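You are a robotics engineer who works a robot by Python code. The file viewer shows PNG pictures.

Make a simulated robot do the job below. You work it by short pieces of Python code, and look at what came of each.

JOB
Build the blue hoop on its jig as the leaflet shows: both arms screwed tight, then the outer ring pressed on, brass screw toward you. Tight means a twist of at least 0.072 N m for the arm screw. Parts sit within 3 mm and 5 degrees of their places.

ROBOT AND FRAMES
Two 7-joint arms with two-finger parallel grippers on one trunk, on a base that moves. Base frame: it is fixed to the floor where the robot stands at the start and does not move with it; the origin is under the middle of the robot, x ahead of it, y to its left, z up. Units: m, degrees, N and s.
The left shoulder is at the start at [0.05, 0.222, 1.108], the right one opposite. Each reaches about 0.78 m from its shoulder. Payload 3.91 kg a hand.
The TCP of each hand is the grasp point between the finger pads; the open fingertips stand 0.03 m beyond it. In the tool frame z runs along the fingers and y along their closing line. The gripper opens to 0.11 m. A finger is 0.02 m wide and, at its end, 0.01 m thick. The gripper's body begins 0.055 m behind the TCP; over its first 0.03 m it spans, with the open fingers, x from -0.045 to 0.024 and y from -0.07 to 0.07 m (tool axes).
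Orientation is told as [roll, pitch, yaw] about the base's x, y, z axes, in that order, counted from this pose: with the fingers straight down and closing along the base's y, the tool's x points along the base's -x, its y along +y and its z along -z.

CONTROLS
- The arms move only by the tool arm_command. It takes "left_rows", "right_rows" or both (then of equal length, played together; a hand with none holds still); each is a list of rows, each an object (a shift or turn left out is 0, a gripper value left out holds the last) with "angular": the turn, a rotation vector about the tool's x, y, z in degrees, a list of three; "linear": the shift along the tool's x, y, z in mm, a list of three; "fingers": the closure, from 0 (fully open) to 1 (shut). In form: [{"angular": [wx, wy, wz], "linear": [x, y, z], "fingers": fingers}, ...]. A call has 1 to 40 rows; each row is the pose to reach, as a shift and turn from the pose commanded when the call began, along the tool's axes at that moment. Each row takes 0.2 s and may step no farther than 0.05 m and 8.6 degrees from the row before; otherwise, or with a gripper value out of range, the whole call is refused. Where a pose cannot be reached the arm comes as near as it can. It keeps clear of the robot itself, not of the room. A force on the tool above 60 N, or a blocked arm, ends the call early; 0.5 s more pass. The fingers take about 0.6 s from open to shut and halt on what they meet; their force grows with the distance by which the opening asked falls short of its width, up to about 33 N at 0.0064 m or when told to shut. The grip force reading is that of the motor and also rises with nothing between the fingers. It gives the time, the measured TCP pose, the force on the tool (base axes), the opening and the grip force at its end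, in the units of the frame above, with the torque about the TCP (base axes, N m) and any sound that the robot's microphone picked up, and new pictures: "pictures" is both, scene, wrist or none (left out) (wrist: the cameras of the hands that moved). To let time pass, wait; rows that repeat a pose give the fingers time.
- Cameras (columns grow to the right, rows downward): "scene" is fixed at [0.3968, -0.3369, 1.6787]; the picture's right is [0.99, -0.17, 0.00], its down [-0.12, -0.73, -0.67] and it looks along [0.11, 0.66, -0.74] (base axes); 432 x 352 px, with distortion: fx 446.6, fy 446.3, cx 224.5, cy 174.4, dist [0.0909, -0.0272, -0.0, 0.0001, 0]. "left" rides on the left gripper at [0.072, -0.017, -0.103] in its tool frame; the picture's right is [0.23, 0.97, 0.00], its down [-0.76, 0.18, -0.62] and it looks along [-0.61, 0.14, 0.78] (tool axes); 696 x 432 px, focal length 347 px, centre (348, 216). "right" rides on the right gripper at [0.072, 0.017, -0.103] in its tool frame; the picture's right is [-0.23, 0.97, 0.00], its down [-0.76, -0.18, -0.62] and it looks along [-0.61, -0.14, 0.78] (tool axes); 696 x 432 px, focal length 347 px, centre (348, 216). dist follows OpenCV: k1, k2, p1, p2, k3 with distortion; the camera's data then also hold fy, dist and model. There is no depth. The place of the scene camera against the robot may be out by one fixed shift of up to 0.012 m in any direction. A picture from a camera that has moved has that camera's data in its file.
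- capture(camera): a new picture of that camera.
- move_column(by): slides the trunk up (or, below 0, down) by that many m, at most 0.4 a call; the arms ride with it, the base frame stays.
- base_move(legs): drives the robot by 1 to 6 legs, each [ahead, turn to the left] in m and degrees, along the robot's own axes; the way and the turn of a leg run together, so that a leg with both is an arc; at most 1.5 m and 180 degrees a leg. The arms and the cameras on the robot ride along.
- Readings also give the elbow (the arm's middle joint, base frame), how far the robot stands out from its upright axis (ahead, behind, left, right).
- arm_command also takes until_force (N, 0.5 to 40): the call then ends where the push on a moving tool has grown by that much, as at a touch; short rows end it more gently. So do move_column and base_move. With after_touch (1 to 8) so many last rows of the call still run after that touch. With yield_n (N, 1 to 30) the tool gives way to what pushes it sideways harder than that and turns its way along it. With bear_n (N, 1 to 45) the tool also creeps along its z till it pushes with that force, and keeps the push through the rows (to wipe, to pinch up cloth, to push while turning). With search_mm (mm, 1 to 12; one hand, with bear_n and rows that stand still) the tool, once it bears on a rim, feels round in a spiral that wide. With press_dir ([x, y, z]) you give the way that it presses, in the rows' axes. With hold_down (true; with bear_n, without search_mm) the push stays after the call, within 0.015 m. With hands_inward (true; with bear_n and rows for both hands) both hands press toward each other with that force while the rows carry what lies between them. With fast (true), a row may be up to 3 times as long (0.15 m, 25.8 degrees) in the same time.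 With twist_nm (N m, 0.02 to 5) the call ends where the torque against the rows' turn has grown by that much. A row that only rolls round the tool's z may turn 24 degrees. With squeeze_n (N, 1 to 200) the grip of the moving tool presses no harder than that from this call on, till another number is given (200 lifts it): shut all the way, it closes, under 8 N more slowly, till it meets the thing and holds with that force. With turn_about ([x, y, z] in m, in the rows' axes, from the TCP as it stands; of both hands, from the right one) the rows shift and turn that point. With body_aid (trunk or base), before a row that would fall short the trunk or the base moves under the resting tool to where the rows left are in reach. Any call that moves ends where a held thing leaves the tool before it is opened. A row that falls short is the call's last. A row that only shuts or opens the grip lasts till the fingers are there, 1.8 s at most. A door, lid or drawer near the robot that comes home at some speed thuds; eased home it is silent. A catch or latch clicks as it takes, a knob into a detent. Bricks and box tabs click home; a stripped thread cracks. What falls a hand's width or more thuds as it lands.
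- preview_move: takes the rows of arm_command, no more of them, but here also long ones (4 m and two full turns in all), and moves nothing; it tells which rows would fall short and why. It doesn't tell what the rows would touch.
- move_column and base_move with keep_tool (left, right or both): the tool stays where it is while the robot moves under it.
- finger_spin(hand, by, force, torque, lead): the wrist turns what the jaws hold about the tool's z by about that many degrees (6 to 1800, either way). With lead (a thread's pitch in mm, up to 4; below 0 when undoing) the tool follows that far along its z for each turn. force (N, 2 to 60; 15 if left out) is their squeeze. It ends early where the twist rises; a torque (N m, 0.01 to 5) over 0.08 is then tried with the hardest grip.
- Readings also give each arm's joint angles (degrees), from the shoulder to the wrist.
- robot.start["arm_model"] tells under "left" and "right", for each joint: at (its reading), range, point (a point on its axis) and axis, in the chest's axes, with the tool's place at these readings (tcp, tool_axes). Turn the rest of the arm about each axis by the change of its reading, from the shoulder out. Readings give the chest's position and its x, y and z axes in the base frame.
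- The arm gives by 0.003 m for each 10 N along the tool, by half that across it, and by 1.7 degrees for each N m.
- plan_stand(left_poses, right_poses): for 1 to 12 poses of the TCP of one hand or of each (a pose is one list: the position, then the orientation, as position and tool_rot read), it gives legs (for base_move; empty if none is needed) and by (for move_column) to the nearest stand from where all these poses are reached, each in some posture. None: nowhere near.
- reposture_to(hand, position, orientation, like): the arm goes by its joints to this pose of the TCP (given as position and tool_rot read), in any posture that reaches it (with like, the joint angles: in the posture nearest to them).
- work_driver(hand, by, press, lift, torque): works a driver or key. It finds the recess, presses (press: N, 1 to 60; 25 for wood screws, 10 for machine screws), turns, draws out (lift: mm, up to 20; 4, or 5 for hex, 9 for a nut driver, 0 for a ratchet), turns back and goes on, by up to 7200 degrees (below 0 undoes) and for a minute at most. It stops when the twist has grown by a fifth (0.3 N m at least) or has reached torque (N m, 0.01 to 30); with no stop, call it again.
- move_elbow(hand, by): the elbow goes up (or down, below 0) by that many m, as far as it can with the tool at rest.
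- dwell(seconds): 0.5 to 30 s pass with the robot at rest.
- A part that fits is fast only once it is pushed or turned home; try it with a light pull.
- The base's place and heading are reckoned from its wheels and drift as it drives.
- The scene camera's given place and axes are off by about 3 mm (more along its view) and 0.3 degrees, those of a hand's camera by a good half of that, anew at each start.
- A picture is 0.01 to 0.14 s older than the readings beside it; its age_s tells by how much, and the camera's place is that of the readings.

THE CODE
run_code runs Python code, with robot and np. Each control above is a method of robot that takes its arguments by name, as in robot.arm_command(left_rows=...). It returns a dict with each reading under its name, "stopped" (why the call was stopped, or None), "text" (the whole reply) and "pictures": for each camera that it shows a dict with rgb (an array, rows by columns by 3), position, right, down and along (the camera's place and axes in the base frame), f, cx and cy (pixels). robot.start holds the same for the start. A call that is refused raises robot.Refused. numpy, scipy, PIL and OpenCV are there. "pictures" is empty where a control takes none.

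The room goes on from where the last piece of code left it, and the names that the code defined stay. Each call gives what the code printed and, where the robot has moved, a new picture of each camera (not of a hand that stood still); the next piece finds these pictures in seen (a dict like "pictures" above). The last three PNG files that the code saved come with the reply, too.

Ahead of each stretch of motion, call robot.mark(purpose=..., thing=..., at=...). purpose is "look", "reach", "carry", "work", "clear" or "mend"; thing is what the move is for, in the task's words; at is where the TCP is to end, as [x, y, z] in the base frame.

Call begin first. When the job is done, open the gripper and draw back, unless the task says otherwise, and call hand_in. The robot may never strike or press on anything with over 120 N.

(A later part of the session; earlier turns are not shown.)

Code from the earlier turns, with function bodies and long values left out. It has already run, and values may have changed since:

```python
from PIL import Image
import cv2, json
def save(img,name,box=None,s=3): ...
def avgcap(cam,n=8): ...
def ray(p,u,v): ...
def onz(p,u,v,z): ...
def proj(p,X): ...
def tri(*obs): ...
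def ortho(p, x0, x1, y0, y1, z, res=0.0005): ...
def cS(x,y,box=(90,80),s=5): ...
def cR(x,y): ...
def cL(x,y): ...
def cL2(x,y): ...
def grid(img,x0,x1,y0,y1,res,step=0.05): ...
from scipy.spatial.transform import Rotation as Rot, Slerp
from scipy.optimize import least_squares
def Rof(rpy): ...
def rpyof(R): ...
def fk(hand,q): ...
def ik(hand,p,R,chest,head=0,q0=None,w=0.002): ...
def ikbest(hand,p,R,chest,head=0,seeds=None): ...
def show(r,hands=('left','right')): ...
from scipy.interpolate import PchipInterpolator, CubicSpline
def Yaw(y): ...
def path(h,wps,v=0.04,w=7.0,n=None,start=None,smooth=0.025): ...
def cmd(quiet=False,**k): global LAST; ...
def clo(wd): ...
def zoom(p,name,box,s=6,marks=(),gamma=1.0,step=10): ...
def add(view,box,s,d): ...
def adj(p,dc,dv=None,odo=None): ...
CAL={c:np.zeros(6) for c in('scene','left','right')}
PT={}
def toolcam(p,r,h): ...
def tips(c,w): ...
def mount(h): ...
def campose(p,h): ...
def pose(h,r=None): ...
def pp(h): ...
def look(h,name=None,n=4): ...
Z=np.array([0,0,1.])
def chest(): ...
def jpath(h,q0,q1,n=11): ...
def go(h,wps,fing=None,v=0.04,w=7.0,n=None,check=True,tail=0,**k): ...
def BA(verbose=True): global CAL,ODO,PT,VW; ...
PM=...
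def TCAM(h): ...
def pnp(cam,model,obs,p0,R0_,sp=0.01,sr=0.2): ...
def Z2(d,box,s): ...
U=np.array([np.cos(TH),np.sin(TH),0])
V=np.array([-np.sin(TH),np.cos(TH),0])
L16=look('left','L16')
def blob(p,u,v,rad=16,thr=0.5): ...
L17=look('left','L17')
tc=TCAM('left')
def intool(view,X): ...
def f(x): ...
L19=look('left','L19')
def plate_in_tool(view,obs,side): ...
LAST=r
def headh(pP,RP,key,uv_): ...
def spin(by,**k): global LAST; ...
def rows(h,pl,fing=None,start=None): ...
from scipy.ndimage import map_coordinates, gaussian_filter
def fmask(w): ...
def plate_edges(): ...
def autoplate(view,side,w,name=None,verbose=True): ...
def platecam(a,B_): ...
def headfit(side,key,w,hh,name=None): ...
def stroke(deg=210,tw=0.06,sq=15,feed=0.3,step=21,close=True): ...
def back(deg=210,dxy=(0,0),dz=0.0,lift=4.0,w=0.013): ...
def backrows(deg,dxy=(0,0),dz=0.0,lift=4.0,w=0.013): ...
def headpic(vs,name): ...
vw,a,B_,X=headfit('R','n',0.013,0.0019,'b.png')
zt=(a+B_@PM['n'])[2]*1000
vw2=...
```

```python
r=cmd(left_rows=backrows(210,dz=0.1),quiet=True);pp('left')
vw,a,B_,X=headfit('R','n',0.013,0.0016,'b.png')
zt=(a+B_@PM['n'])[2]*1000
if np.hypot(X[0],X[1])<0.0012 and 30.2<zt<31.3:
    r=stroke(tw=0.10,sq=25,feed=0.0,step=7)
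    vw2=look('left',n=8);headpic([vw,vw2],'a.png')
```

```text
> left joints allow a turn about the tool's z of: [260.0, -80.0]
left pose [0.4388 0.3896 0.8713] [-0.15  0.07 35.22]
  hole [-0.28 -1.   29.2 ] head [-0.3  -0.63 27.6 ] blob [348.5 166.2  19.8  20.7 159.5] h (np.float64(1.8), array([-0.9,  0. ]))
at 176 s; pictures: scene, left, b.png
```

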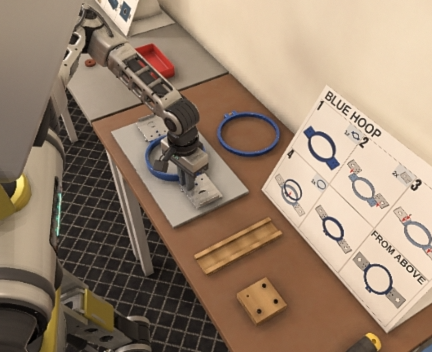

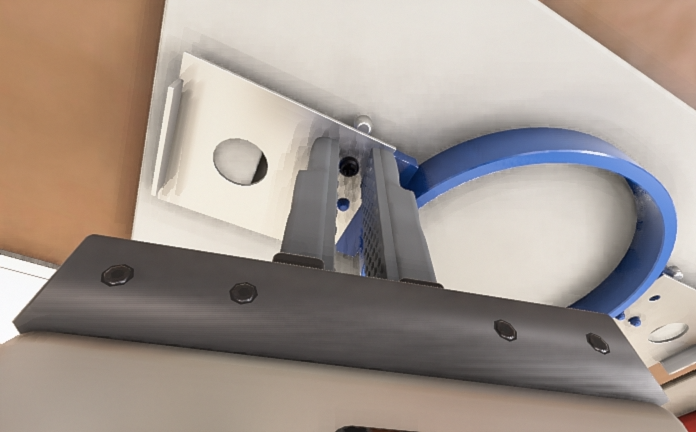

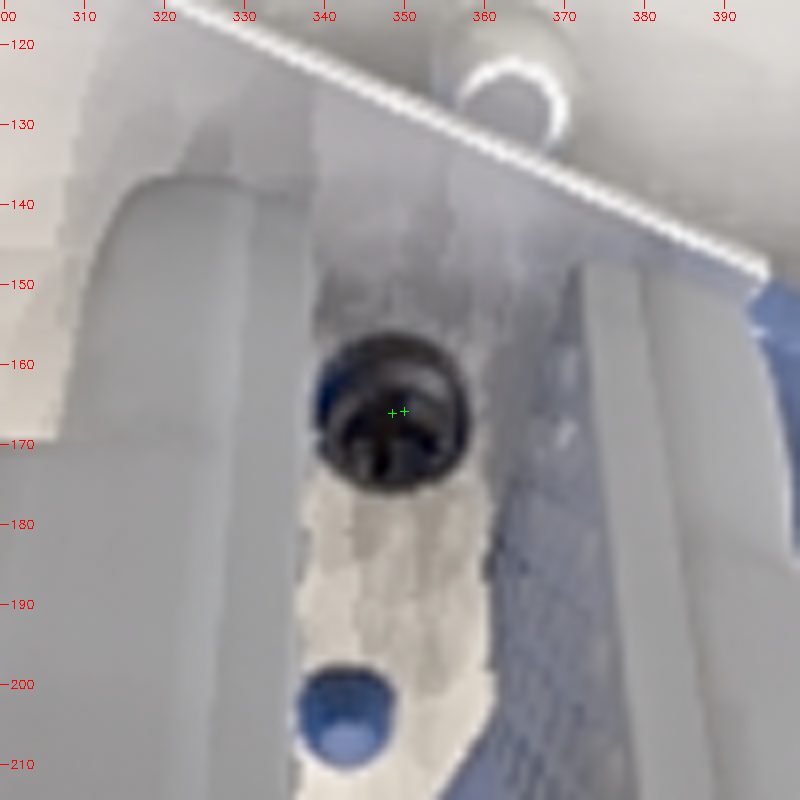

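```python
print(LAST['left_force'],LAST['left_position'])
def stroke(deg=210,tw=0.06,sq=15,feed=0.3,step=21,close=True,off=None):
    n=int(np.ceil(deg/step));o=np.zeros(3) if off is None else np.array(off,float)
    rw=[{'linear':[float(x) for x in o]}] if off is not None else []
    if close: rw+=[{'fingers':1.0,'linear':[float(x) for x in o]}]
    rw+=[{'angular':[0,0,float(deg*(i+1)/n)],'linear':[float(o[0]),float(o[1]),float(o[2]+feed*(i+1)/n)]} for i in range(n)]
    r=cmd(left_rows=rw,twist_nm=tw,squeeze_n=sq);pp('left');return r
r=stroke(tw=0.10,sq=25,feed=0.0,step=7,off=(-0.1,-0.3,-0.7))
vw2=look('left',n=8);headpic([vw,vw2],'a.png')
a,B_=autoplate(vw2,'R',0.0082);print((a+B_@PM['n'])*1000)
```

```text
[-0.7, 0.9, 0.6] [0.4374, 0.3907, 0.8697]
t 185.3 stopped None
left p [0.4383, 0.3903, 0.8716] rot [0.3, -0.2, -175.2] F [-0.9, 0.3, 0.0] T [0.0, 0.02, 0.03] w 0.0076 gf 24.0 q [93.6, 77.6, -120.2, 125.9, 74.6, -68.0, -125.3]
  > left joints allow a turn about the tool's z of: [50.0, -290.0]
left pose [0.4371 0.3914 0.8732] [   0.32   -0.19 -175.06]
  plate fit n 110 22 med 0.39 dx [-0.8 -0.9 -1.8] rot [-0.09 -0.07  0.14]
[ 1.7084 -0.0682 30.7914]
at 185 s; pictures: scene, left, a.png
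```

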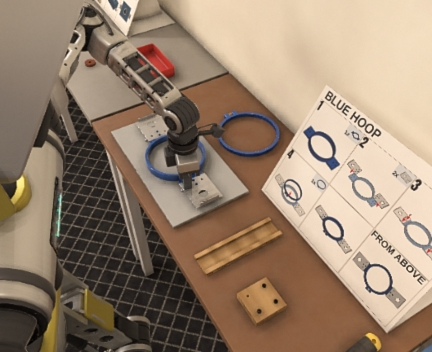

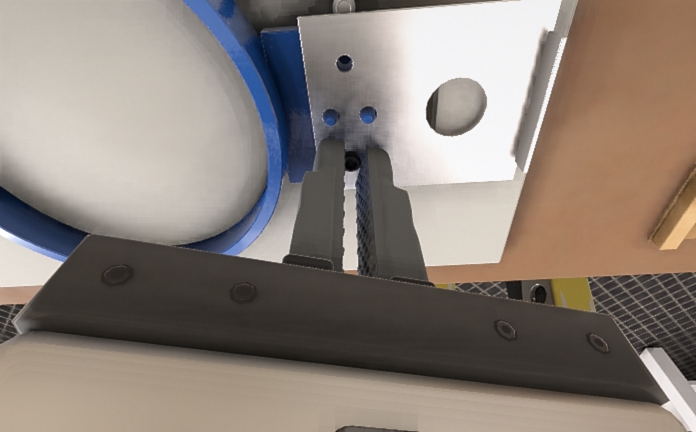

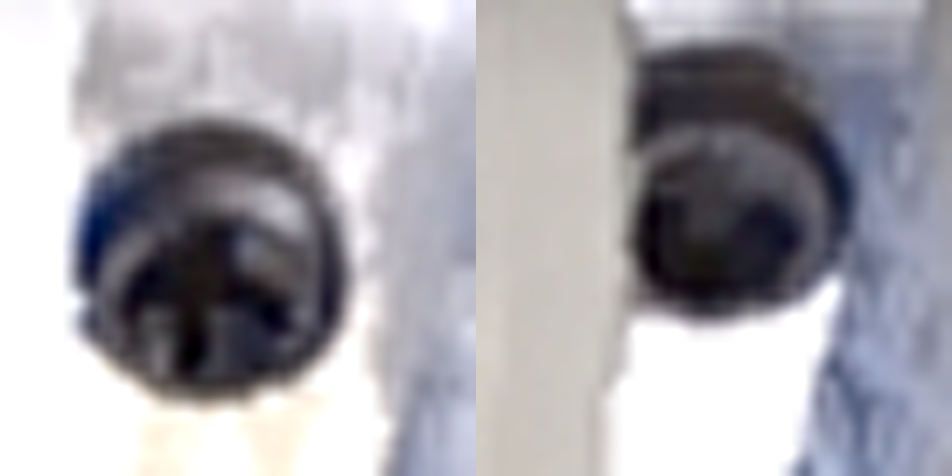

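```python
rw=[{'fingers':clo(0.0125)},{'angular':[0,0,-8],'linear':[0.8,0,-0.3]},{'angular':[0,0,-24],'linear':[1.4,0,-0.3]},{'angular':[0,0,-40],'linear':[1.4,0,0.1]}]
r=cmd(left_rows=rw,quiet=True);pp('left')
vw,a,B_,X=headfit('R','n',0.0125,0.0015,'b.png')
zt=(a+B_@PM['n'])[2]*1000
if np.hypot(X[0],X[1])<0.0012 and 30.0<zt<31.3:
    r=stroke(deg=48,tw=0.09,sq=200,feed=0.0,step=3)
    vw2=look('left',n=8);headpic([vw,vw2],'a.png')
```

```text
> left joints allow a turn about the tool's z of: [90.0, -250.0]
left pose [0.4408 0.39   0.8731] [   0.38   -0.31 -134.66]
  hole [-0.57 -1.23 31.5 ] head [ 1.12 -0.75 30.  ] blob [349.  160.6  20.3  27.9  52.9] h (np.float64(0.0), array([-1.9,  1.4]))
at 187 s; pictures: scene, left, b.png
```

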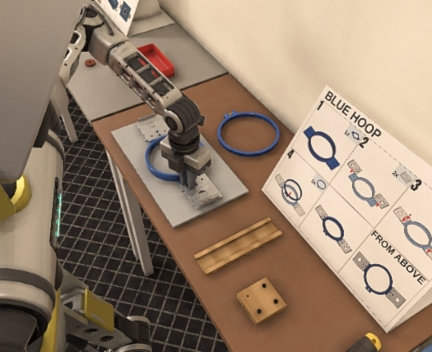

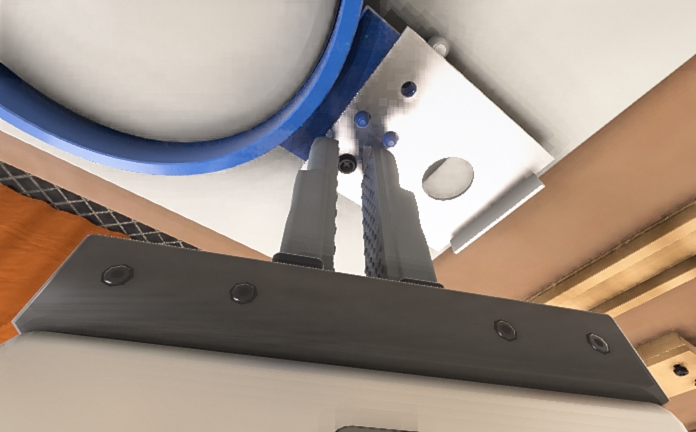

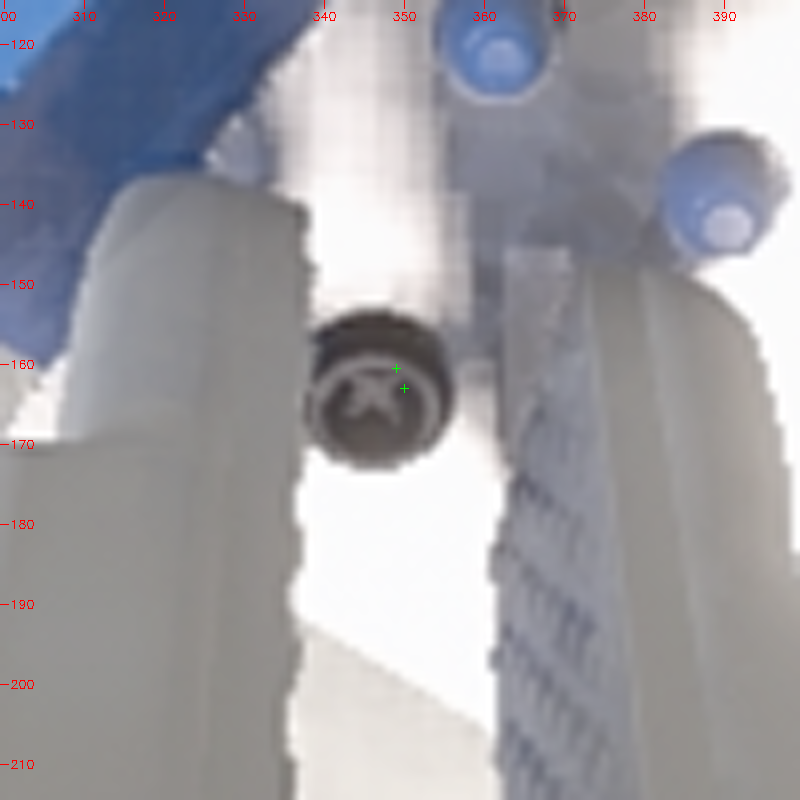

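```python
r=stroke(deg=48,tw=0.09,sq=200,feed=0.0,step=3,off=(-0.3,-1.1,0.8))
vw2=look('left',n=8);headpic([vw,vw2],'a.png')
a,B_=autoplate(vw2,'R',0.0082);print((a+B_@PM['n'])*1000)
```

```text
t 189.2 stopped stopped in row 8 (left hand): the torque grew by the amount asked; the commanded pose is now the measured one
left p [0.4379, 0.3886, 0.871] rot [0.1, 0.0, -150.1] F [-1.0, 0.2, -0.7] T [0.03, 0.03, -0.01] w 0.007 gf 33.1 q [92.7, 77.2, -119.3, 125.9, 74.0, -68.3, -99.6]
  > left joints allow a turn about the tool's z of: [70.0, -270.0]
  > stopped in row 8 (left hand): the torque grew by the amount asked; the commanded pose is now the measured one
left pose [0.4393 0.3891 0.8723] [   0.06   -0.02 -149.99]
  plate fit n 117 23 med 0.41 dx [-0.4  1.3 -0.6] rot [-0.05 -0.12  0.13]
[ 0.6024  0.0675 31.1634]
at 189 s; pictures: scene, left, a.png
```

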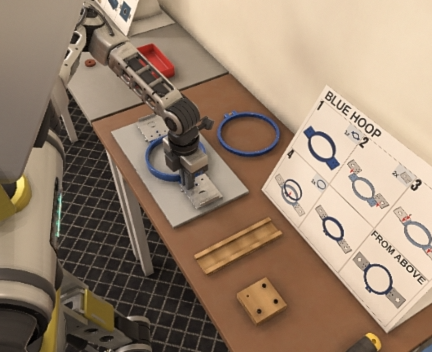

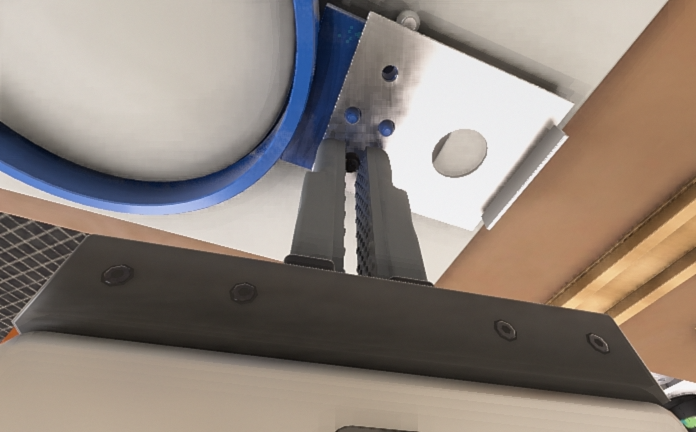

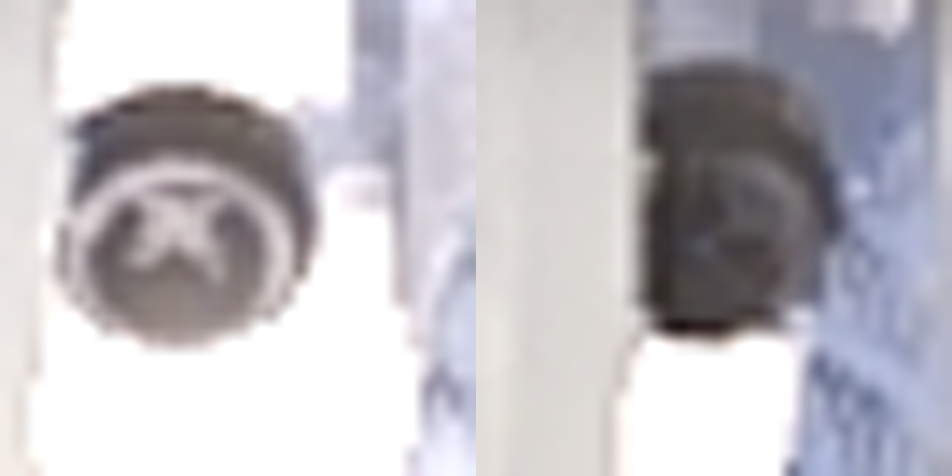

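```python
r=stroke(deg=32,tw=0.105,sq=200,feed=0.0,step=3,close=False)
vw3=look('left',n=8);headpic([vw2,vw3],'a.png')
```

```text
t 192.8 stopped None
left p [0.4383, 0.3886, 0.871] rot [0.1, 0.1, 178.6] F [0.5, 0.1, 0.8] T [-0.03, 0.01, 0.07] w 0.0071 gf 33.4 q [92.1, 77.3, -118.6, 125.9, 74.0, -68.4, -131.0]
  > left joints allow a turn about the tool's z of: [40.0, -300.0]
left pose [0.4408 0.3894 0.8719] [ -0.02   0.06 178.67]
at 193 s; pictures: scene, left, a.png
```

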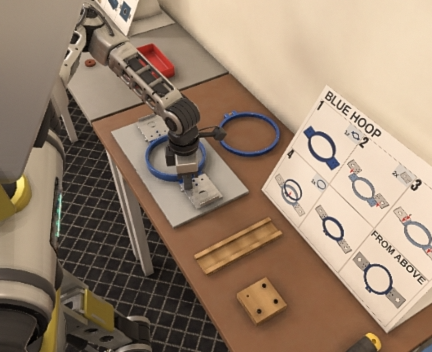

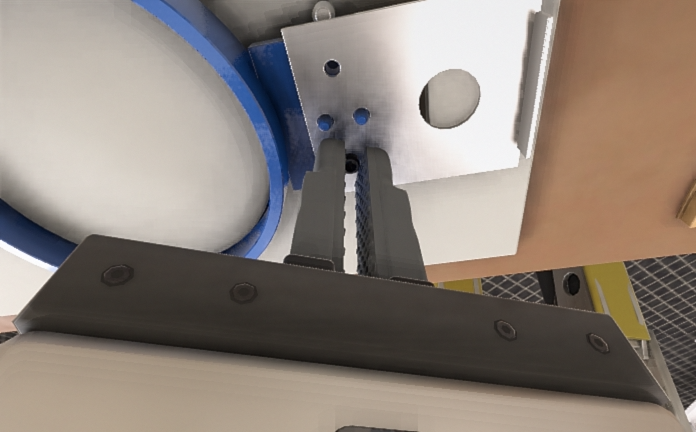

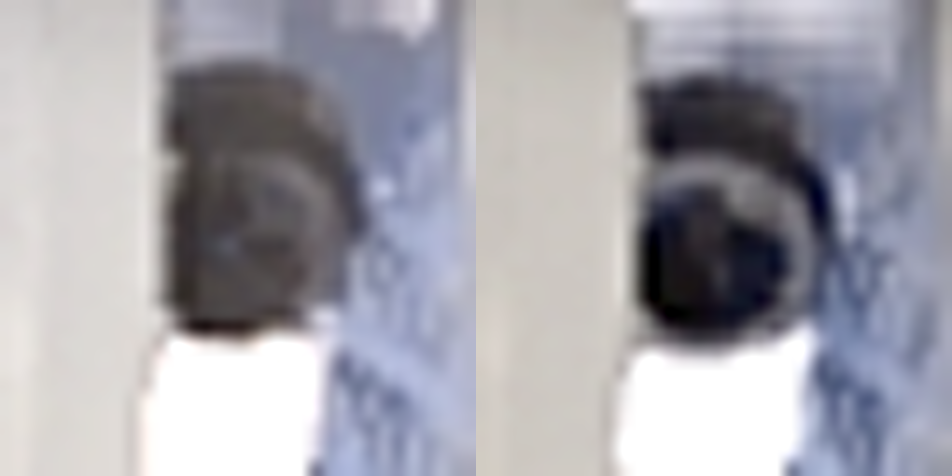

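```python
T=[]
for i in range(6):
    r=robot.dwell(seconds=0.5);LAST=r;T.append(r['left_wrist_torque']);print(r['left_wrist_torque'],r['left_mean force'],r['right_wrist_torque'])
print(np.mean(T,0))
```

```text
[0.01, 0.0, 0.04] [0.09, -0.2, -0.27] [0.02, 0.0, 0.03]
[0.0, -0.04, 0.01] [0.06, 0.16, 0.42] [0.04, 0.01, -0.01]
[-0.02, -0.02, 0.03] [-0.33, -0.23, 0.14] [-0.04, 0.0, -0.06]
[0.02, 0.0, 0.04] [0.07, -0.04, -0.43] [0.0, -0.01, 0.03]
[-0.01, -0.02, 0.04] [-0.05, -0.04, 0.35] [-0.03, 0.01, 0.03]
[0.03, -0.03, -0.02] [0.29, -0.3, 0.11] [0.01, 0.01, 0.03]
[ 0.005  -0.0183  0.0233]
at 196 s; pictures: scene
```

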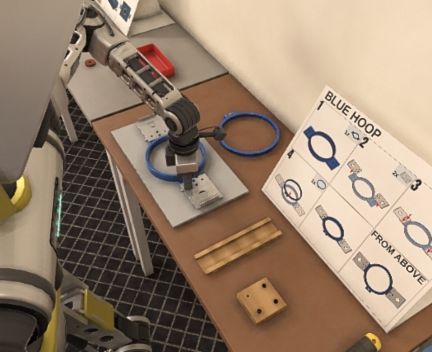

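```python
def pathy(h,wps,v=0.04,w=20.0,start=None,y0=None):
    """upright tool; wps: (pos,yaw) with unwrapped yaw"""
    p0,R0_=start;yy=rpyof(R0_)[2]
    if y0 is not None: yy+=360*round((y0-yy)/360)
    P=[p0]+[np.array(a[0],float) for a in wps];Y=[yy]+[a[1] for a in wps]
    seg=[max(np.linalg.norm(P[i+1]-P[i])/v,abs(Y[i+1]-Y[i])/w,0.6) for i in range(len(wps))]
    T=np.r_[0,np.cumsum(seg)];N=max(int(np.ceil(T[-1]+1.3)),2)
    sp=np.minimum(1,np.minimum(np.arange(N)+1,N-np.arange(N))/2.0);s=np.cumsum(sp)/sp.sum()*T[-1];s[-1]=T[-1]
    pi=PchipInterpolator(T,np.array(P),axis=0);yi=np.interp(s,T,Y)
    return [(np.array(pi(t)),Yaw(y)) for t,y in zip(s,yi)]
def fused(h):
    p,R=pose(h)
    try:
        q,Q=pose(h,LAST)
        if np.linalg.norm(p-q)<0.005: p=(p+q)/2
    except KeyError: pass
    return p,R
def goy(h,wps,y0,fing=None,v=0.04,w=20.0,upright=True,**k):
    p,R=fused(h)
    st=(p,R);pl=pathy(h,wps,v,w,st,y0)
    if callable(fing): fing=[fing(i,len(pl)) for i in range(len(pl))]
    rw=rows(h,pl,fing,start=st)
    t=robot.preview_move(**{h+'_rows':rw})['text']
    if 'every row' not in t: raise RuntimeError(t)
    r=cmd(**{h+'_rows':rw},**k);p,R=pp(h);print('   err mm',np.round((p-wps[-1][0])*1000,1));return r
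def edgefit(view,P,N,p0,R0_,w,wt=None,rngs=(8,4,3,2.5),pol=1,sp=0.0015,syaw=0.03,name=None,g=None):
    if g is None: g=gaussian_filter(view['rgb'].astype(float).mean(2),0.5)
    m=fmask(w);x=np.zeros(6)
    def T(x): return p0+x[:3],R0_@Rot.from_rotvec(x[3:]).as_matrix()
    for rng in rngs:
        pp_,RR=T(x);uv=proj(tc,P@RR.T+pp_);n2=proj(tc,(P+N*1e-3)@RR.T+pp_)-uv
        tg=proj(tc,(P+np.cross(N,[0,0,1])*1e-3)@RR.T+pp_)-uv;tg/=np.linalg.norm(tg,axis=1)[:,None]
        n2-=tg*(n2*tg).sum(1)[:,None];n2/=np.linalg.norm(n2,axis=1)[:,None]
        ok=(uv[:,0]>6)&(uv[:,0]<690)&(uv[:,1]>4)&(uv[:,1]<425)
        ok[ok]&=m[uv[ok,1].astype(int),uv[ok,0].astype(int)]==0
        ts=np.arange(-rng,rng+.01,0.125)
        def prof(o): 
            q=uv[:,None]+n2[:,None]*(ts+o)[None,:,None]
            return sum(map_coordinates(g,[q[...,1]+tg[:,None,1]*k,q[...,0]+tg[:,None,0]*k],order=1,mode='nearest') for k in(-1,0,1))/3
        d=pol*(prof(-0.7)-prof(0.7));j=d.argmax(1);ok&=d.max(1)>6;tgt=uv+n2*ts[j][:,None]
        def f(x):
            a,B_=T(x);e=((proj(tc,P[ok]@B_.T+a)-tgt[ok])*n2[ok]).sum(1)
            return np.r_[np.sign(e)*np.sqrt(2*np.log1p((e/0.6)**2))*0.7,x[:3]/sp,x[3:5]/0.004,x[5]/syaw]
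        x=least_squares(f,x,x_scale=1e-3).x
    a,B_=T(x);e=((proj(tc,P[ok]@B_.T+a)-tgt[ok])*n2[ok]).sum(1)
    print('  edge fit n',ok.sum(),'med',np.round(np.median(np.abs(e)),2),'dx',np.round(x[:3]*1000,1),'rot',np.round(np.degrees(x[3:]),2))
    if name: zoom(view,name,(130,0,610,290),3,list(tgt[ok]),step=20)
    return a,B_
WC=np.mean([PT[k] for k in('wNL','wNR','wFL','wFR')],0)
def autoblock(view,w,name=None):
    p,R=campose(adj(view,-CAL['left']),'left');P=[];N=[]
    for t in np.arange(-0.033,0.0331,0.003):
        for s in(-1,1): P+=[[s*0.036,t,0],[t,s*0.036,0]];N+=[[s,0,0],[0,s,0]]
    return edgefit(view,np.array(P),np.array(N,float),R.T@(WC-p),R.T@np.array([U,V,Z]).T,w,name=name,rngs=(5,3,2))
for vw_,w in((L16,.0234),(L17,.0234),(L19,.0082)):
    a,B_=autoblock(vw_,w);print((a+B_@[-.02,.02,0])*1000)
r=cmd(left_rows=[{'fingers':clo(0.013)}],squeeze_n=20,quiet=True)
p,_=fused('left');s=PT['sNR']
robot.mark(purpose='reach',thing='second screw',at=[float(s[0]),float(s[1]),0.87])
goy('left',[(p+[0,0,0.012],-179),(p+[0.01,-0.03,0.036],-150),(np.r_[s[:2],0.905]+[-0.012,0.04,0],25),(np.r_[s[:2],0.884],40)],-181,fing=lambda i,n:None if i<4 else clo(0.02),w=18)
vw=look('left');a,B_=autoblock(vw,0.02,'a.png')
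```

```text
edge fit n 63 med 0.11 dx [-0.8 -0.3  0.9] rot [-0.05  0.03  0.04]
[-1.3003  2.0748 49.3596]
  edge fit n 65 med 0.12 dx [-1.1  0.9  0.3] rot [-0.06 -0.04 -0.07]
[ 2.2354 -0.4816 30.1716]
  edge fit n 57 med 0.11 dx [-0.5 -0.2 -0.9] rot [-0.06 -0.04  0.21]
[ 0.0689 -0.0571 30.1274]
  > left joints allow a turn about the tool's z of: [40.0, -300.0]
Traceback (most recent call last):
  File "code67", line 61, in <module>
    goy('left',[(p+[0,0,0.012],-179),(p+[0.01,-0.03,0.036],-150),(np.r_[s[:2],0.905]+[-0.012,0.04,0],25),(np.r_[s[:2],0.884],40)],-181,fing=lambda i,n:None if i<4 else clo(0.02),w=18)
    ~~~^^^^^^^^^^^^^^^^^^^^^^^^^^^^^^^^^^^^^^^^^^^^^^^^^^^^^^^^^^^^^^^^^^^^^^^^^^^^^^^^^^^^^^^^^^^^^^^^^^^^^^^^^^^^^^^^^^^^^^^^^^^^^^^^^^^^^^^^^^^^^^^^^^^^^^^^^^^^^^^^^^^^^^^^^^^^^^^^
  File "code67", line 26, in goy
    r=cmd(**{h+'_rows':rw},**k);p,R=pp(h);print('   err mm',np.round((p-wps[-1][0])*1000,1));return r
  File "code9", line 31, in cmd
    r=robot.arm_command(**k);LAST=r
Refused: row 2 steps farther than a row can; nothing moved
at 197 s; pictures: scene, left
```

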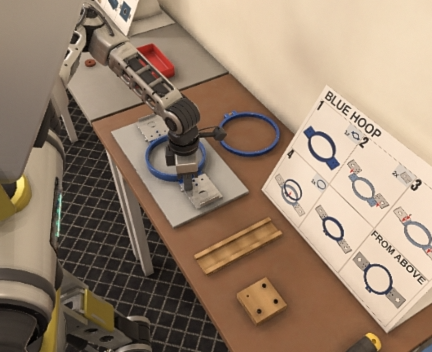

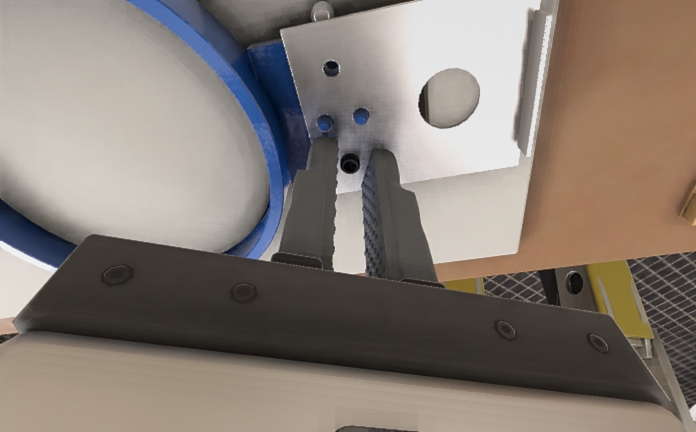

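```python
goy('left',[(p+[0,0,0.012],-175),(p+[0.01,-0.03,0.036],-140),(np.r_[s[:2],0.905]+[-0.012,0.04,0],10),(np.r_[s[:2],0.884],40)],-181,fing=lambda i,n:None if i<6 else clo(0.02),w=8.2)
vw=look('left');a,B_=autoblock(vw,0.02,'a.png')
SP={'sNL':[-.02,.02,0],'sNR':[-.02,-.02,0],'sFL':[.02,.02,0],'sFR':[.02,-.02,0]}
def screwfit(key,w):
    vw=look('left');a,B_=autoblock(vw,w);c0=a+B_@(np.array(SP[key])+[0,0,0.0044]);u,v=proj(tc,c0);b=blob(vw,u,v,14,0.45)
    X=onz(tc,b[0],b[1],c0[2]);print('  model',np.round(c0*1000,2),'head',np.round(X*1000,2),np.round(b,1));return vw,X*1000,b
vw,X,b=screwfit('sNR',0.02)
```

```text
t 202.8 stopped None
left p [0.5427, 0.0427, 0.8842] rot [0.0, -0.1, 40.1] F [-0.8, 0.2, 0.3] T [-0.03, -0.03, -0.01] w 0.0202 gf 0.1 q [82.2, 6.8, -100.5, 86.2, 82.8, -78.1, 119.7]
  > left joints allow a turn about the tool's z of: [290.0, -50.0]
left pose [0.5417 0.0419 0.8842] [-0.08 -0.   40.  ]
   err mm [ 1.3 -0.3  0.2]
  edge fit n 44 med 0.06 dx [1.1 0.2 0.6] rot [-0.04 -0.06 -0.  ]
  edge fit n 44 med 0.02 dx [1.1 0.2 0.6] rot [-0.04 -0.06  0.  ]
  model [ 1.81  1.32 43.05] head [ 1.87  1.12 43.05] [353.2 146.   19.   19.5   8.9]
at 203 s; pictures: scene, left, a.png
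```

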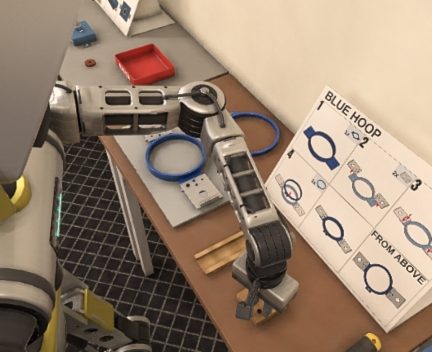

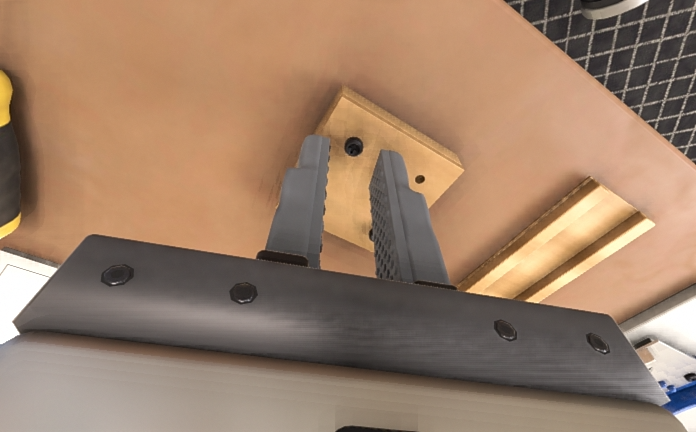

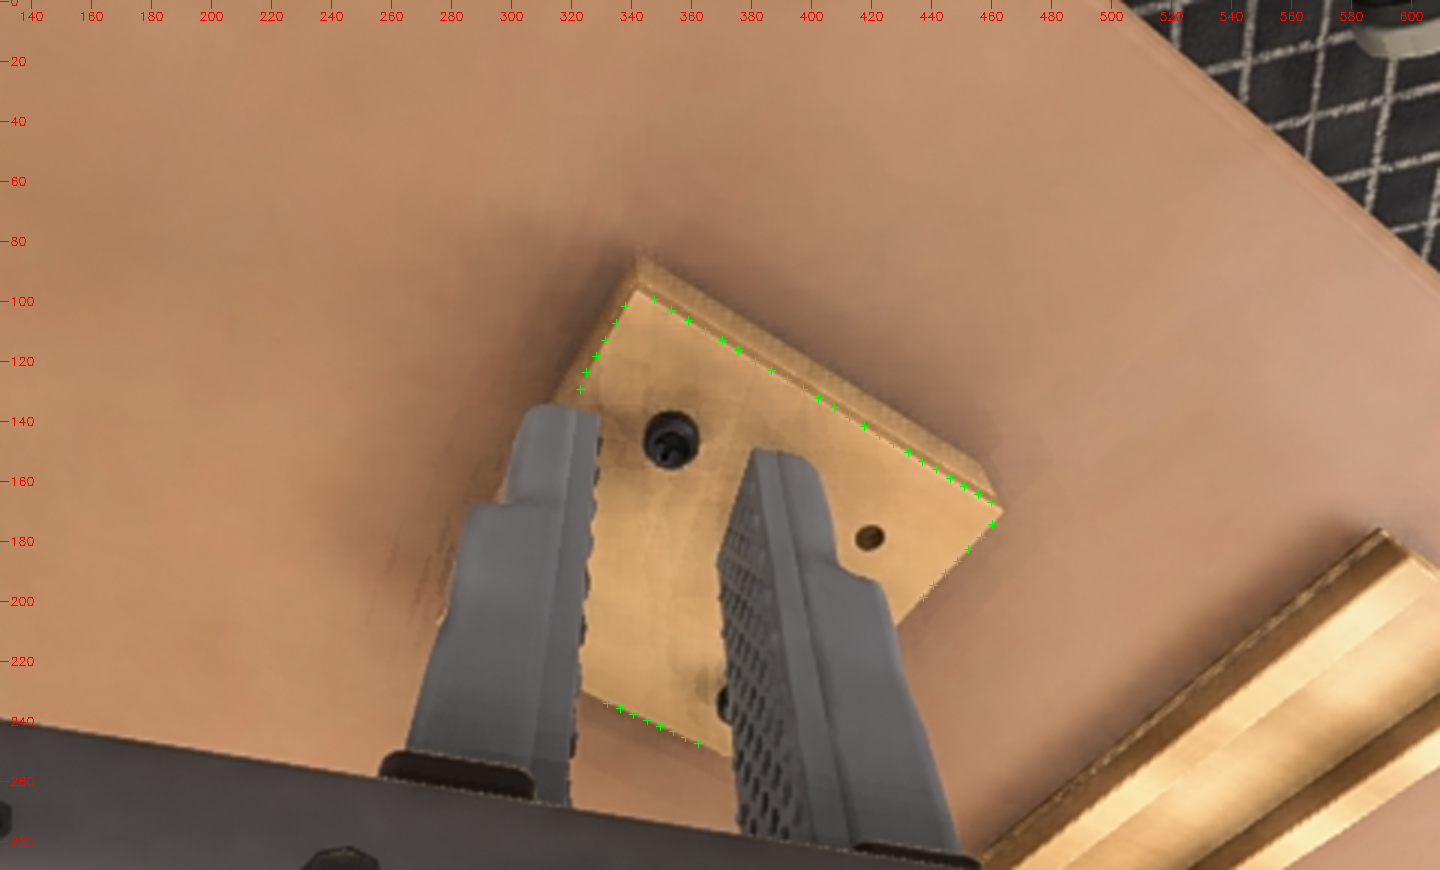

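```python
def lin(d,fr=(0.3,0.7,1.0),lat=(0.6,1,1),**k):
    rw=[{'linear':[float(d[0]*l),float(d[1]*l),float(d[2]*f)]} for f,l in zip(fr,lat)]
    return cmd(left_rows=rw,quiet=True,**k)
def pick(key,X,zg=27.3):
    lin([X[0],X[1],X[2]-zg-1.0])
    vw,X,b=screwfit(key,0.02)
    d=[float(X[0]),float(X[1]),float(X[2]-zg)]
    if np.hypot(d[0],d[1])>3 or abs(d[2])>3: raise RuntimeError('off')
    r=cmd(left_rows=[{'linear':d},{'linear':d,'fingers':1.0}],squeeze_n=20)
    vw=look('left');a,B_=autoblock(vw,0.0082);c0=a+B_@(np.array(SP[key])+[0,0,0.0044]);print('  held at',np.round(c0*1000,2))
    zoom(vw,'a.png',(300,115,400,215),8,[proj(tc,[0,0,c0[2]])],gamma=0.6);return c0*1000
c0=pick('sNR',X)
```

```text
> left joints allow a turn about the tool's z of: [290.0, -50.0]
  edge fit n 29 med 0.11 dx [-1.   0.1  0.2] rot [-0.04 -0.04 -0.13]
  model [ 0.07 -0.67 27.97] head [ 0.2  -0.83 27.97] [348.3 164.7  20.   20.5 142.8]
t 204.8 stopped None
left p [0.5397, 0.0435, 0.867] rot [-0.1, 0.2, 40.0] F [0.4, 0.4, -0.2] T [-0.01, -0.01, 0.02] w 0.008 gf 20.0 q [80.5, 6.6, -101.4, 85.5, 81.4, -76.9, 119.7]
  > left joints allow a turn about the tool's z of: [290.0, -50.0]
  edge fit n 38 med 0.11 dx [-1.1  0.6  0.3] rot [-0.03 -0.03 -0.09]
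  held at [-0.03 -0.56 26.81]
at 205 s; pictures: scene, left, a.png
```

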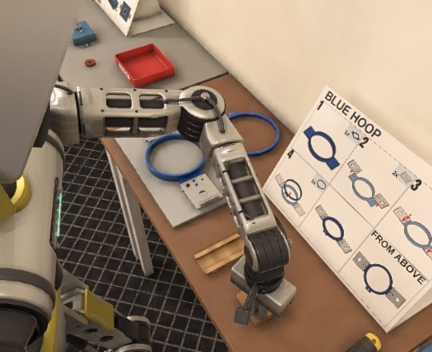

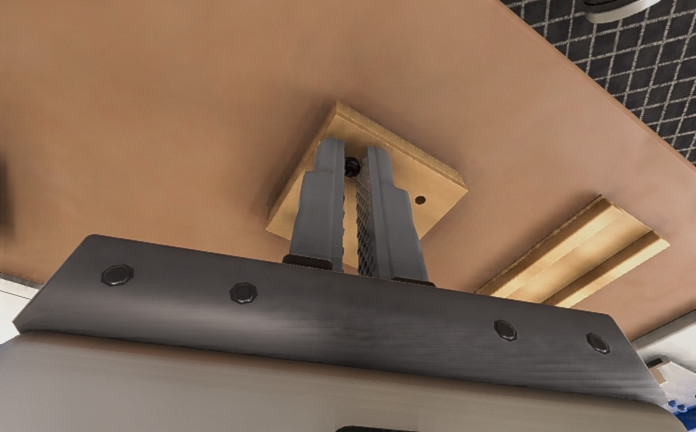

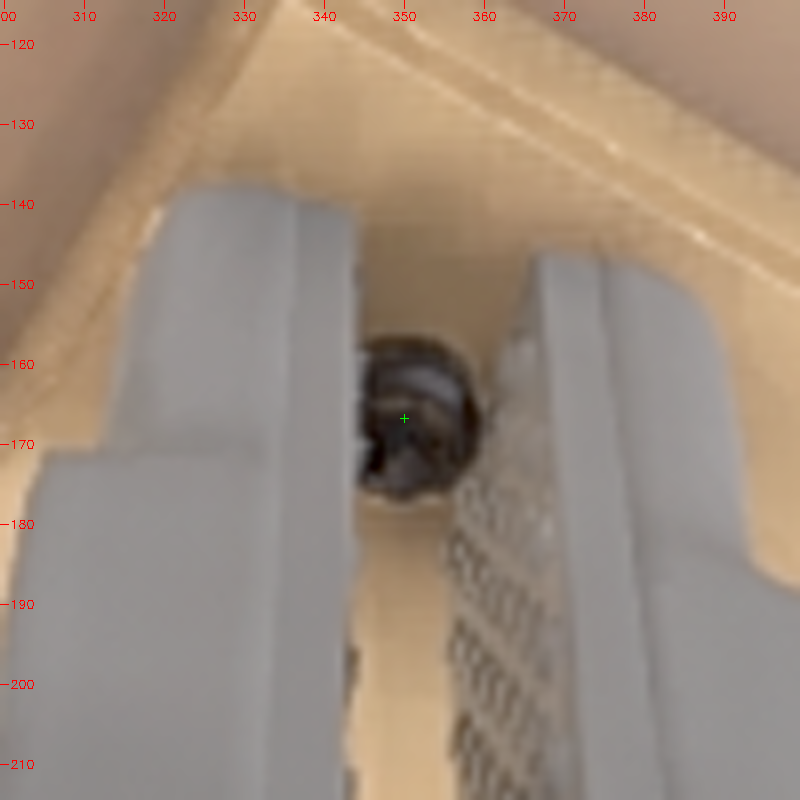

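```python
def carry(side,key,y,zh=0.882,zc=0.905):
    h=PT['h'+side+key];p,_=fused('left');e=np.r_[h[:2],p[2]];d=e-p;d/=np.linalg.norm(d)
    robot.mark(purpose='carry',thing='screw into the %s arm'%('right' if side=='R' else 'left'),at=[float(h[0]),float(h[1]),0.872])
    goy('left',[(p+[0,0,0.008],40),(p+[0,0,0.02]+d*0.004,40),(np.r_[(p+d*0.07)[:2],zc],y),(np.r_[(e-d*0.045)[:2],zc],y),(np.r_[(e-d*0.003)[:2],zh+0.011],y),(np.r_[h[:2],zh+0.003],y),(np.r_[h[:2],zh],y)],40,v=0.032,w=8)
def holefit(side,key,name='a.png'):
    vw=look('left');a,B_=autoplate(vw,side,0.0082);k=key if side=='R' else {'n':'f','f':'n'}[key]
    H=(a+B_@PM[k]);print('  hole',np.round(H*1000,2))
    zoom(vw,name,(300,110,400,210),9,[proj(tc,H),proj(tc,[0,0,H[2]]),proj(tc,[0,0,0.0345])],gamma=0.7);return H*1000
carry('R','f',40);H=holefit('R','f')
```

```text
t 208.4 stopped None
left p [0.4762, 0.4043, 0.8821] rot [-0.1, 0.2, 40.0] F [0.1, -0.7, 0.8] T [-0.01, 0.01, -0.02] w 0.0079 gf 19.5 q [83.5, 75.1, -105.5, 117.9, 78.0, -71.7, 83.7]
  > left joints allow a turn about the tool's z of: [250.0, -80.0]
left pose [0.4758 0.4042 0.8829] [-0.01  0.08 40.08]
   err mm [-1.  -1.3  0.9]
  plate fit n 102 21 med 0.37 dx [ 1.4 -1.1 -1.5] rot [-0.01  0.13  0.11]
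  hole [-0.13 -0.67 40.79]
at 208 s; pictures: scene, left, a.png
```

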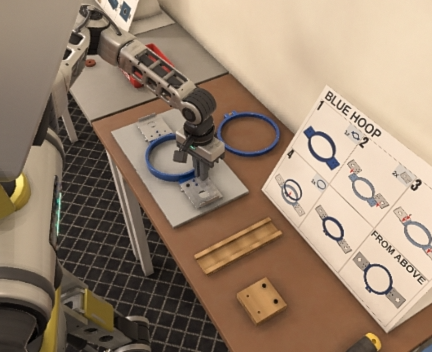

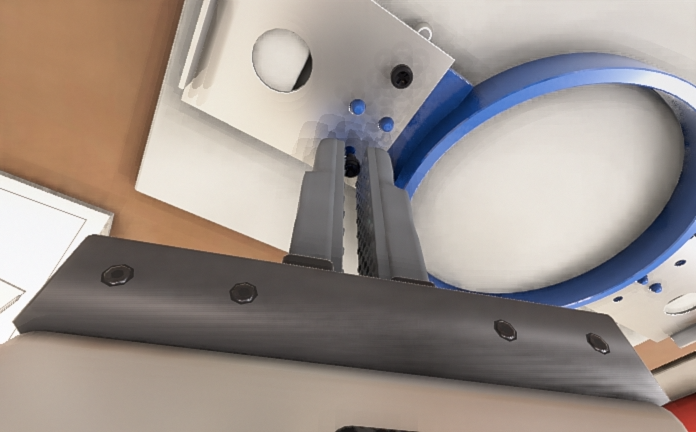

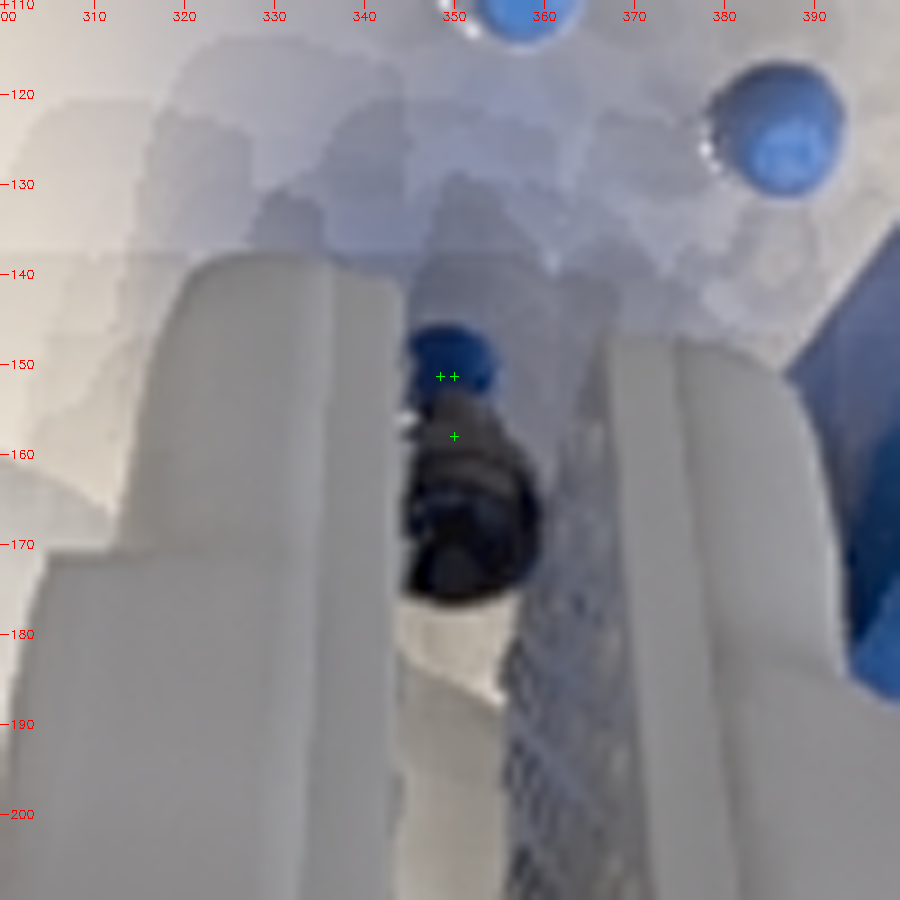

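```python
def insert(side,key,H):
    lin([H[0],H[1],H[2]-37.0],fr=(0.5,1),lat=(0.8,1))
    H=holefit(side,key,'b.png')
    if np.hypot(H[0],H[1])>1.6: raise RuntimeError('off')
    k=0.8 if np.hypot(H[0],H[1])>0.3 else 0
    zs=np.arange(0.8,H[2]-29.3,0.8)
    r=cmd(left_rows=[{'linear':[float(H[0]*k),float(H[1]*k),float(z)]} for z in zs],until_force=2.5)
    return holefit(side,key,'a.png')
H=insert('R','f',H)
```

```text
> left joints allow a turn about the tool's z of: [250.0, -80.0]
  plate fit n 99 20 med 0.27 dx [ 1.3 -1.4 -0.8] rot [0.01 0.18 0.01]
  hole [-0.75  0.13 37.52]
t 212.0 stopped stopped in row 10 (left hand): the force on the tool changed by as much as was asked; the commanded pose now lies on the row's line, as far along as the tool got
left p [0.476, 0.4038, 0.8707] rot [-0.1, 0.2, 40.0] F [0.0, -0.1, 0.4] T [-0.01, -0.01, -0.03] w 0.0079 gf 20.2 q [82.1, 74.3, -105.9, 116.9, 77.0, -70.2, 83.9]
  > left joints allow a turn about the tool's z of: [250.0, -80.0]
  > stopped in row 10 (left hand): the force on the tool changed by as much as was asked; the commanded pose now lies on the row's line, as far along as the tool got
  plate fit n 100 20 med 0.33 dx [ 1.8 -1.3 -0.3] rot [0.04 0.2  0.02]
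  hole [ 0.19 -0.41 30.42]
at 212 s; pictures: scene, left, b.png, a.png
```

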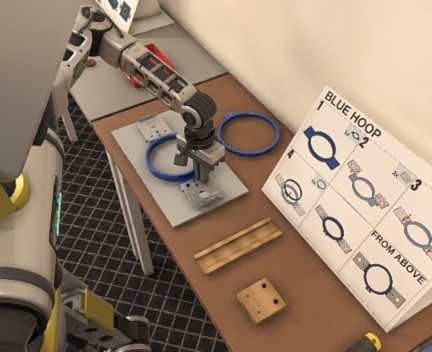

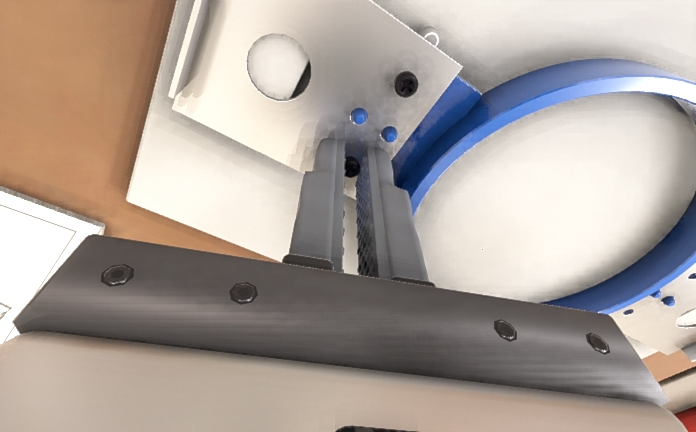

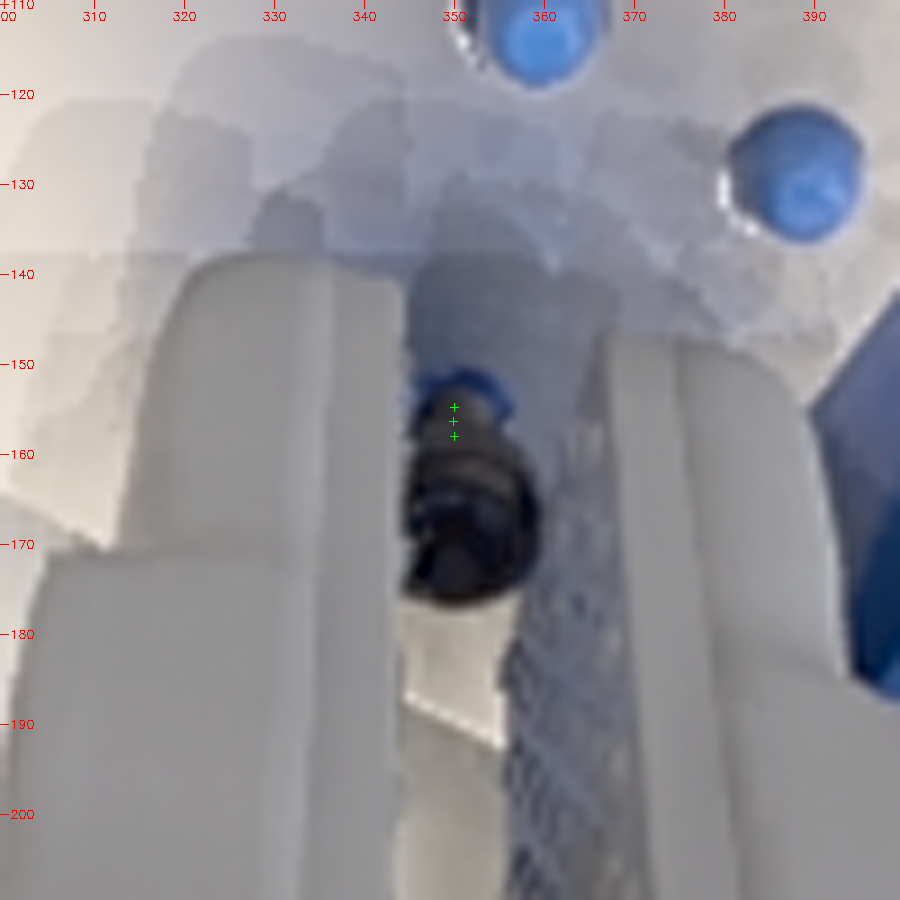

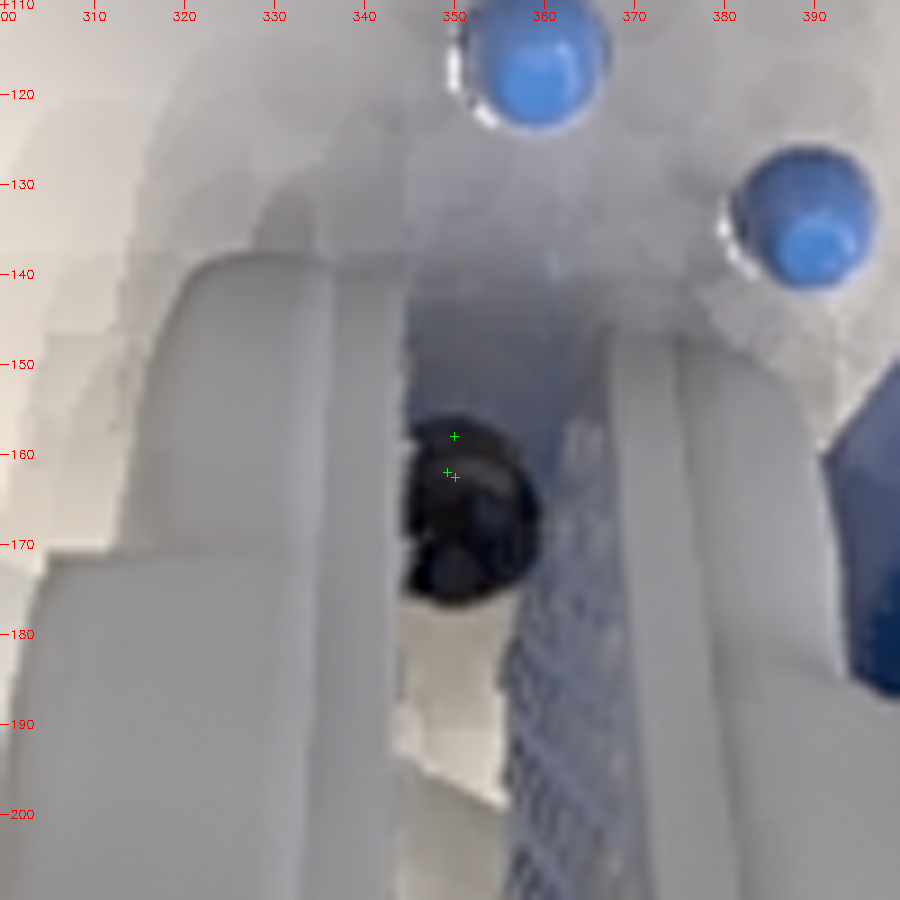

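```python
def measure(side,key,hh):
    k=key if side=='R' else {'n':'f','f':'n'}[key]
    vw=look('left');a,B_=autoplate(vw,side,0.013,verbose=False)
    H=a+B_@PM[k];c0=a+B_@(np.array(PM[k])+[0,0,hh/1000]);u,v=proj(tc,c0);b=blob(vw,u,v,13,0.4)
    good=18.3<b[2]<21.5 and 18.8<b[3]<22.3
    X=onz(tc,b[0],b[1],c0[2]) if good else c0
    print('  hole',np.round(H*1000,1),'head',np.round(X*1000,1),'h',headh(a,B_,k,np.array(b[:2]))[0] if good else None)
    zoom(vw,'b.png',(300,115,400,215),8,[proj(tc,X),proj(tc,[0,0,c0[2]])],gamma=0.6)
    return (X+c0)/2*1000,H[2]*1000
def rundown(side,key,n0,n1,deg=215,first=False):
    for k in range(n0,n1):
        hh=max(3.7-0.42*k*deg/215,1.45);gap=max(0.8,hh-2.2)
        if k==0: cmd(left_rows=[{'fingers':clo(0.013)}],quiet=True,squeeze_n=200)
        else: cmd(left_rows=backrows(deg,dz=-0.4),quiet=True)
        X,zp=measure(side,key,hh)
        off=np.array([X[0],X[1],zp-30-gap]);off[np.abs(off)<0.35]=0
        if np.abs(off).max()>2.5: raise RuntimeError('off')
        r=stroke(deg=deg,tw=0.06,sq=200,feed=0.25,step=22,off=off if off.any() else None)
        if r['stopped']: print('STOP in stroke',k);return k
robot.mark(purpose='work',thing='second screw',at=[0.476,0.404,0.871])
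_cmd=cmd
def cmd(quiet=False,**k):
    global LAST
    r=robot.arm_command(**k);LAST=r
    if not quiet: show(r,[h for h in('left','right') if h+'_rows' in k])
    for ln in r['text'].split('\n'):
        if not ln.startswith(('left_','right_','t:','trunk','robot x','stands','chest','left joints allow','right joints allow','stopped in')): print('  >',ln)
    return r
rundown('R','f',0,3)
```

```text
hole [ 0.2 -0.5 30.3] head [ 0.3 -0.2 26.6] h 3.7
t 215.8 stopped None
left p [0.4746, 0.4037, 0.8717] rot [0.1, 0.3, -175.1] F [0.0, 2.0, -0.5] T [-0.01, 0.01, 0.02] w 0.0078 gf 33.1 q [86.3, 74.0, -111.0, 117.2, 76.9, -68.6, -130.4]
left pose [0.4768 0.4045 0.8724] [  -0.15    0.21 -175.14]
  hole [-1.   0.7 32. ] head [-1.   1.  28.7] h 3.4
t 221.7 stopped None
left p [0.477, 0.4043, 0.8713] rot [0.0, 0.5, -174.9] F [2.8, 1.5, -0.6] T [0.07, -0.04, -0.02] w 0.0081 gf 32.9 q [85.2, 74.1, -109.7, 117.1, 76.7, -68.9, -130.3]
left pose [0.4776 0.4047 0.8722] [  -0.12    0.42 -174.96]
  hole [ 1.6 -0.  32.1] head [ 1.6  0.2 29.2] h 3.0
t 227.7 stopped None
left p [0.4769, 0.4038, 0.8722] rot [-0.2, 0.1, -174.8] F [0.6, 3.0, 0.4] T [0.04, 0.0, -0.01] w 0.0079 gf 32.7 q [89.3, 73.7, -113.9, 117.2, 77.7, -68.5, -130.0]
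left pose [0.4764 0.4035 0.8724] [  -0.26    0.09 -174.83]
at 228 s; pictures: scene, left, b.png
```

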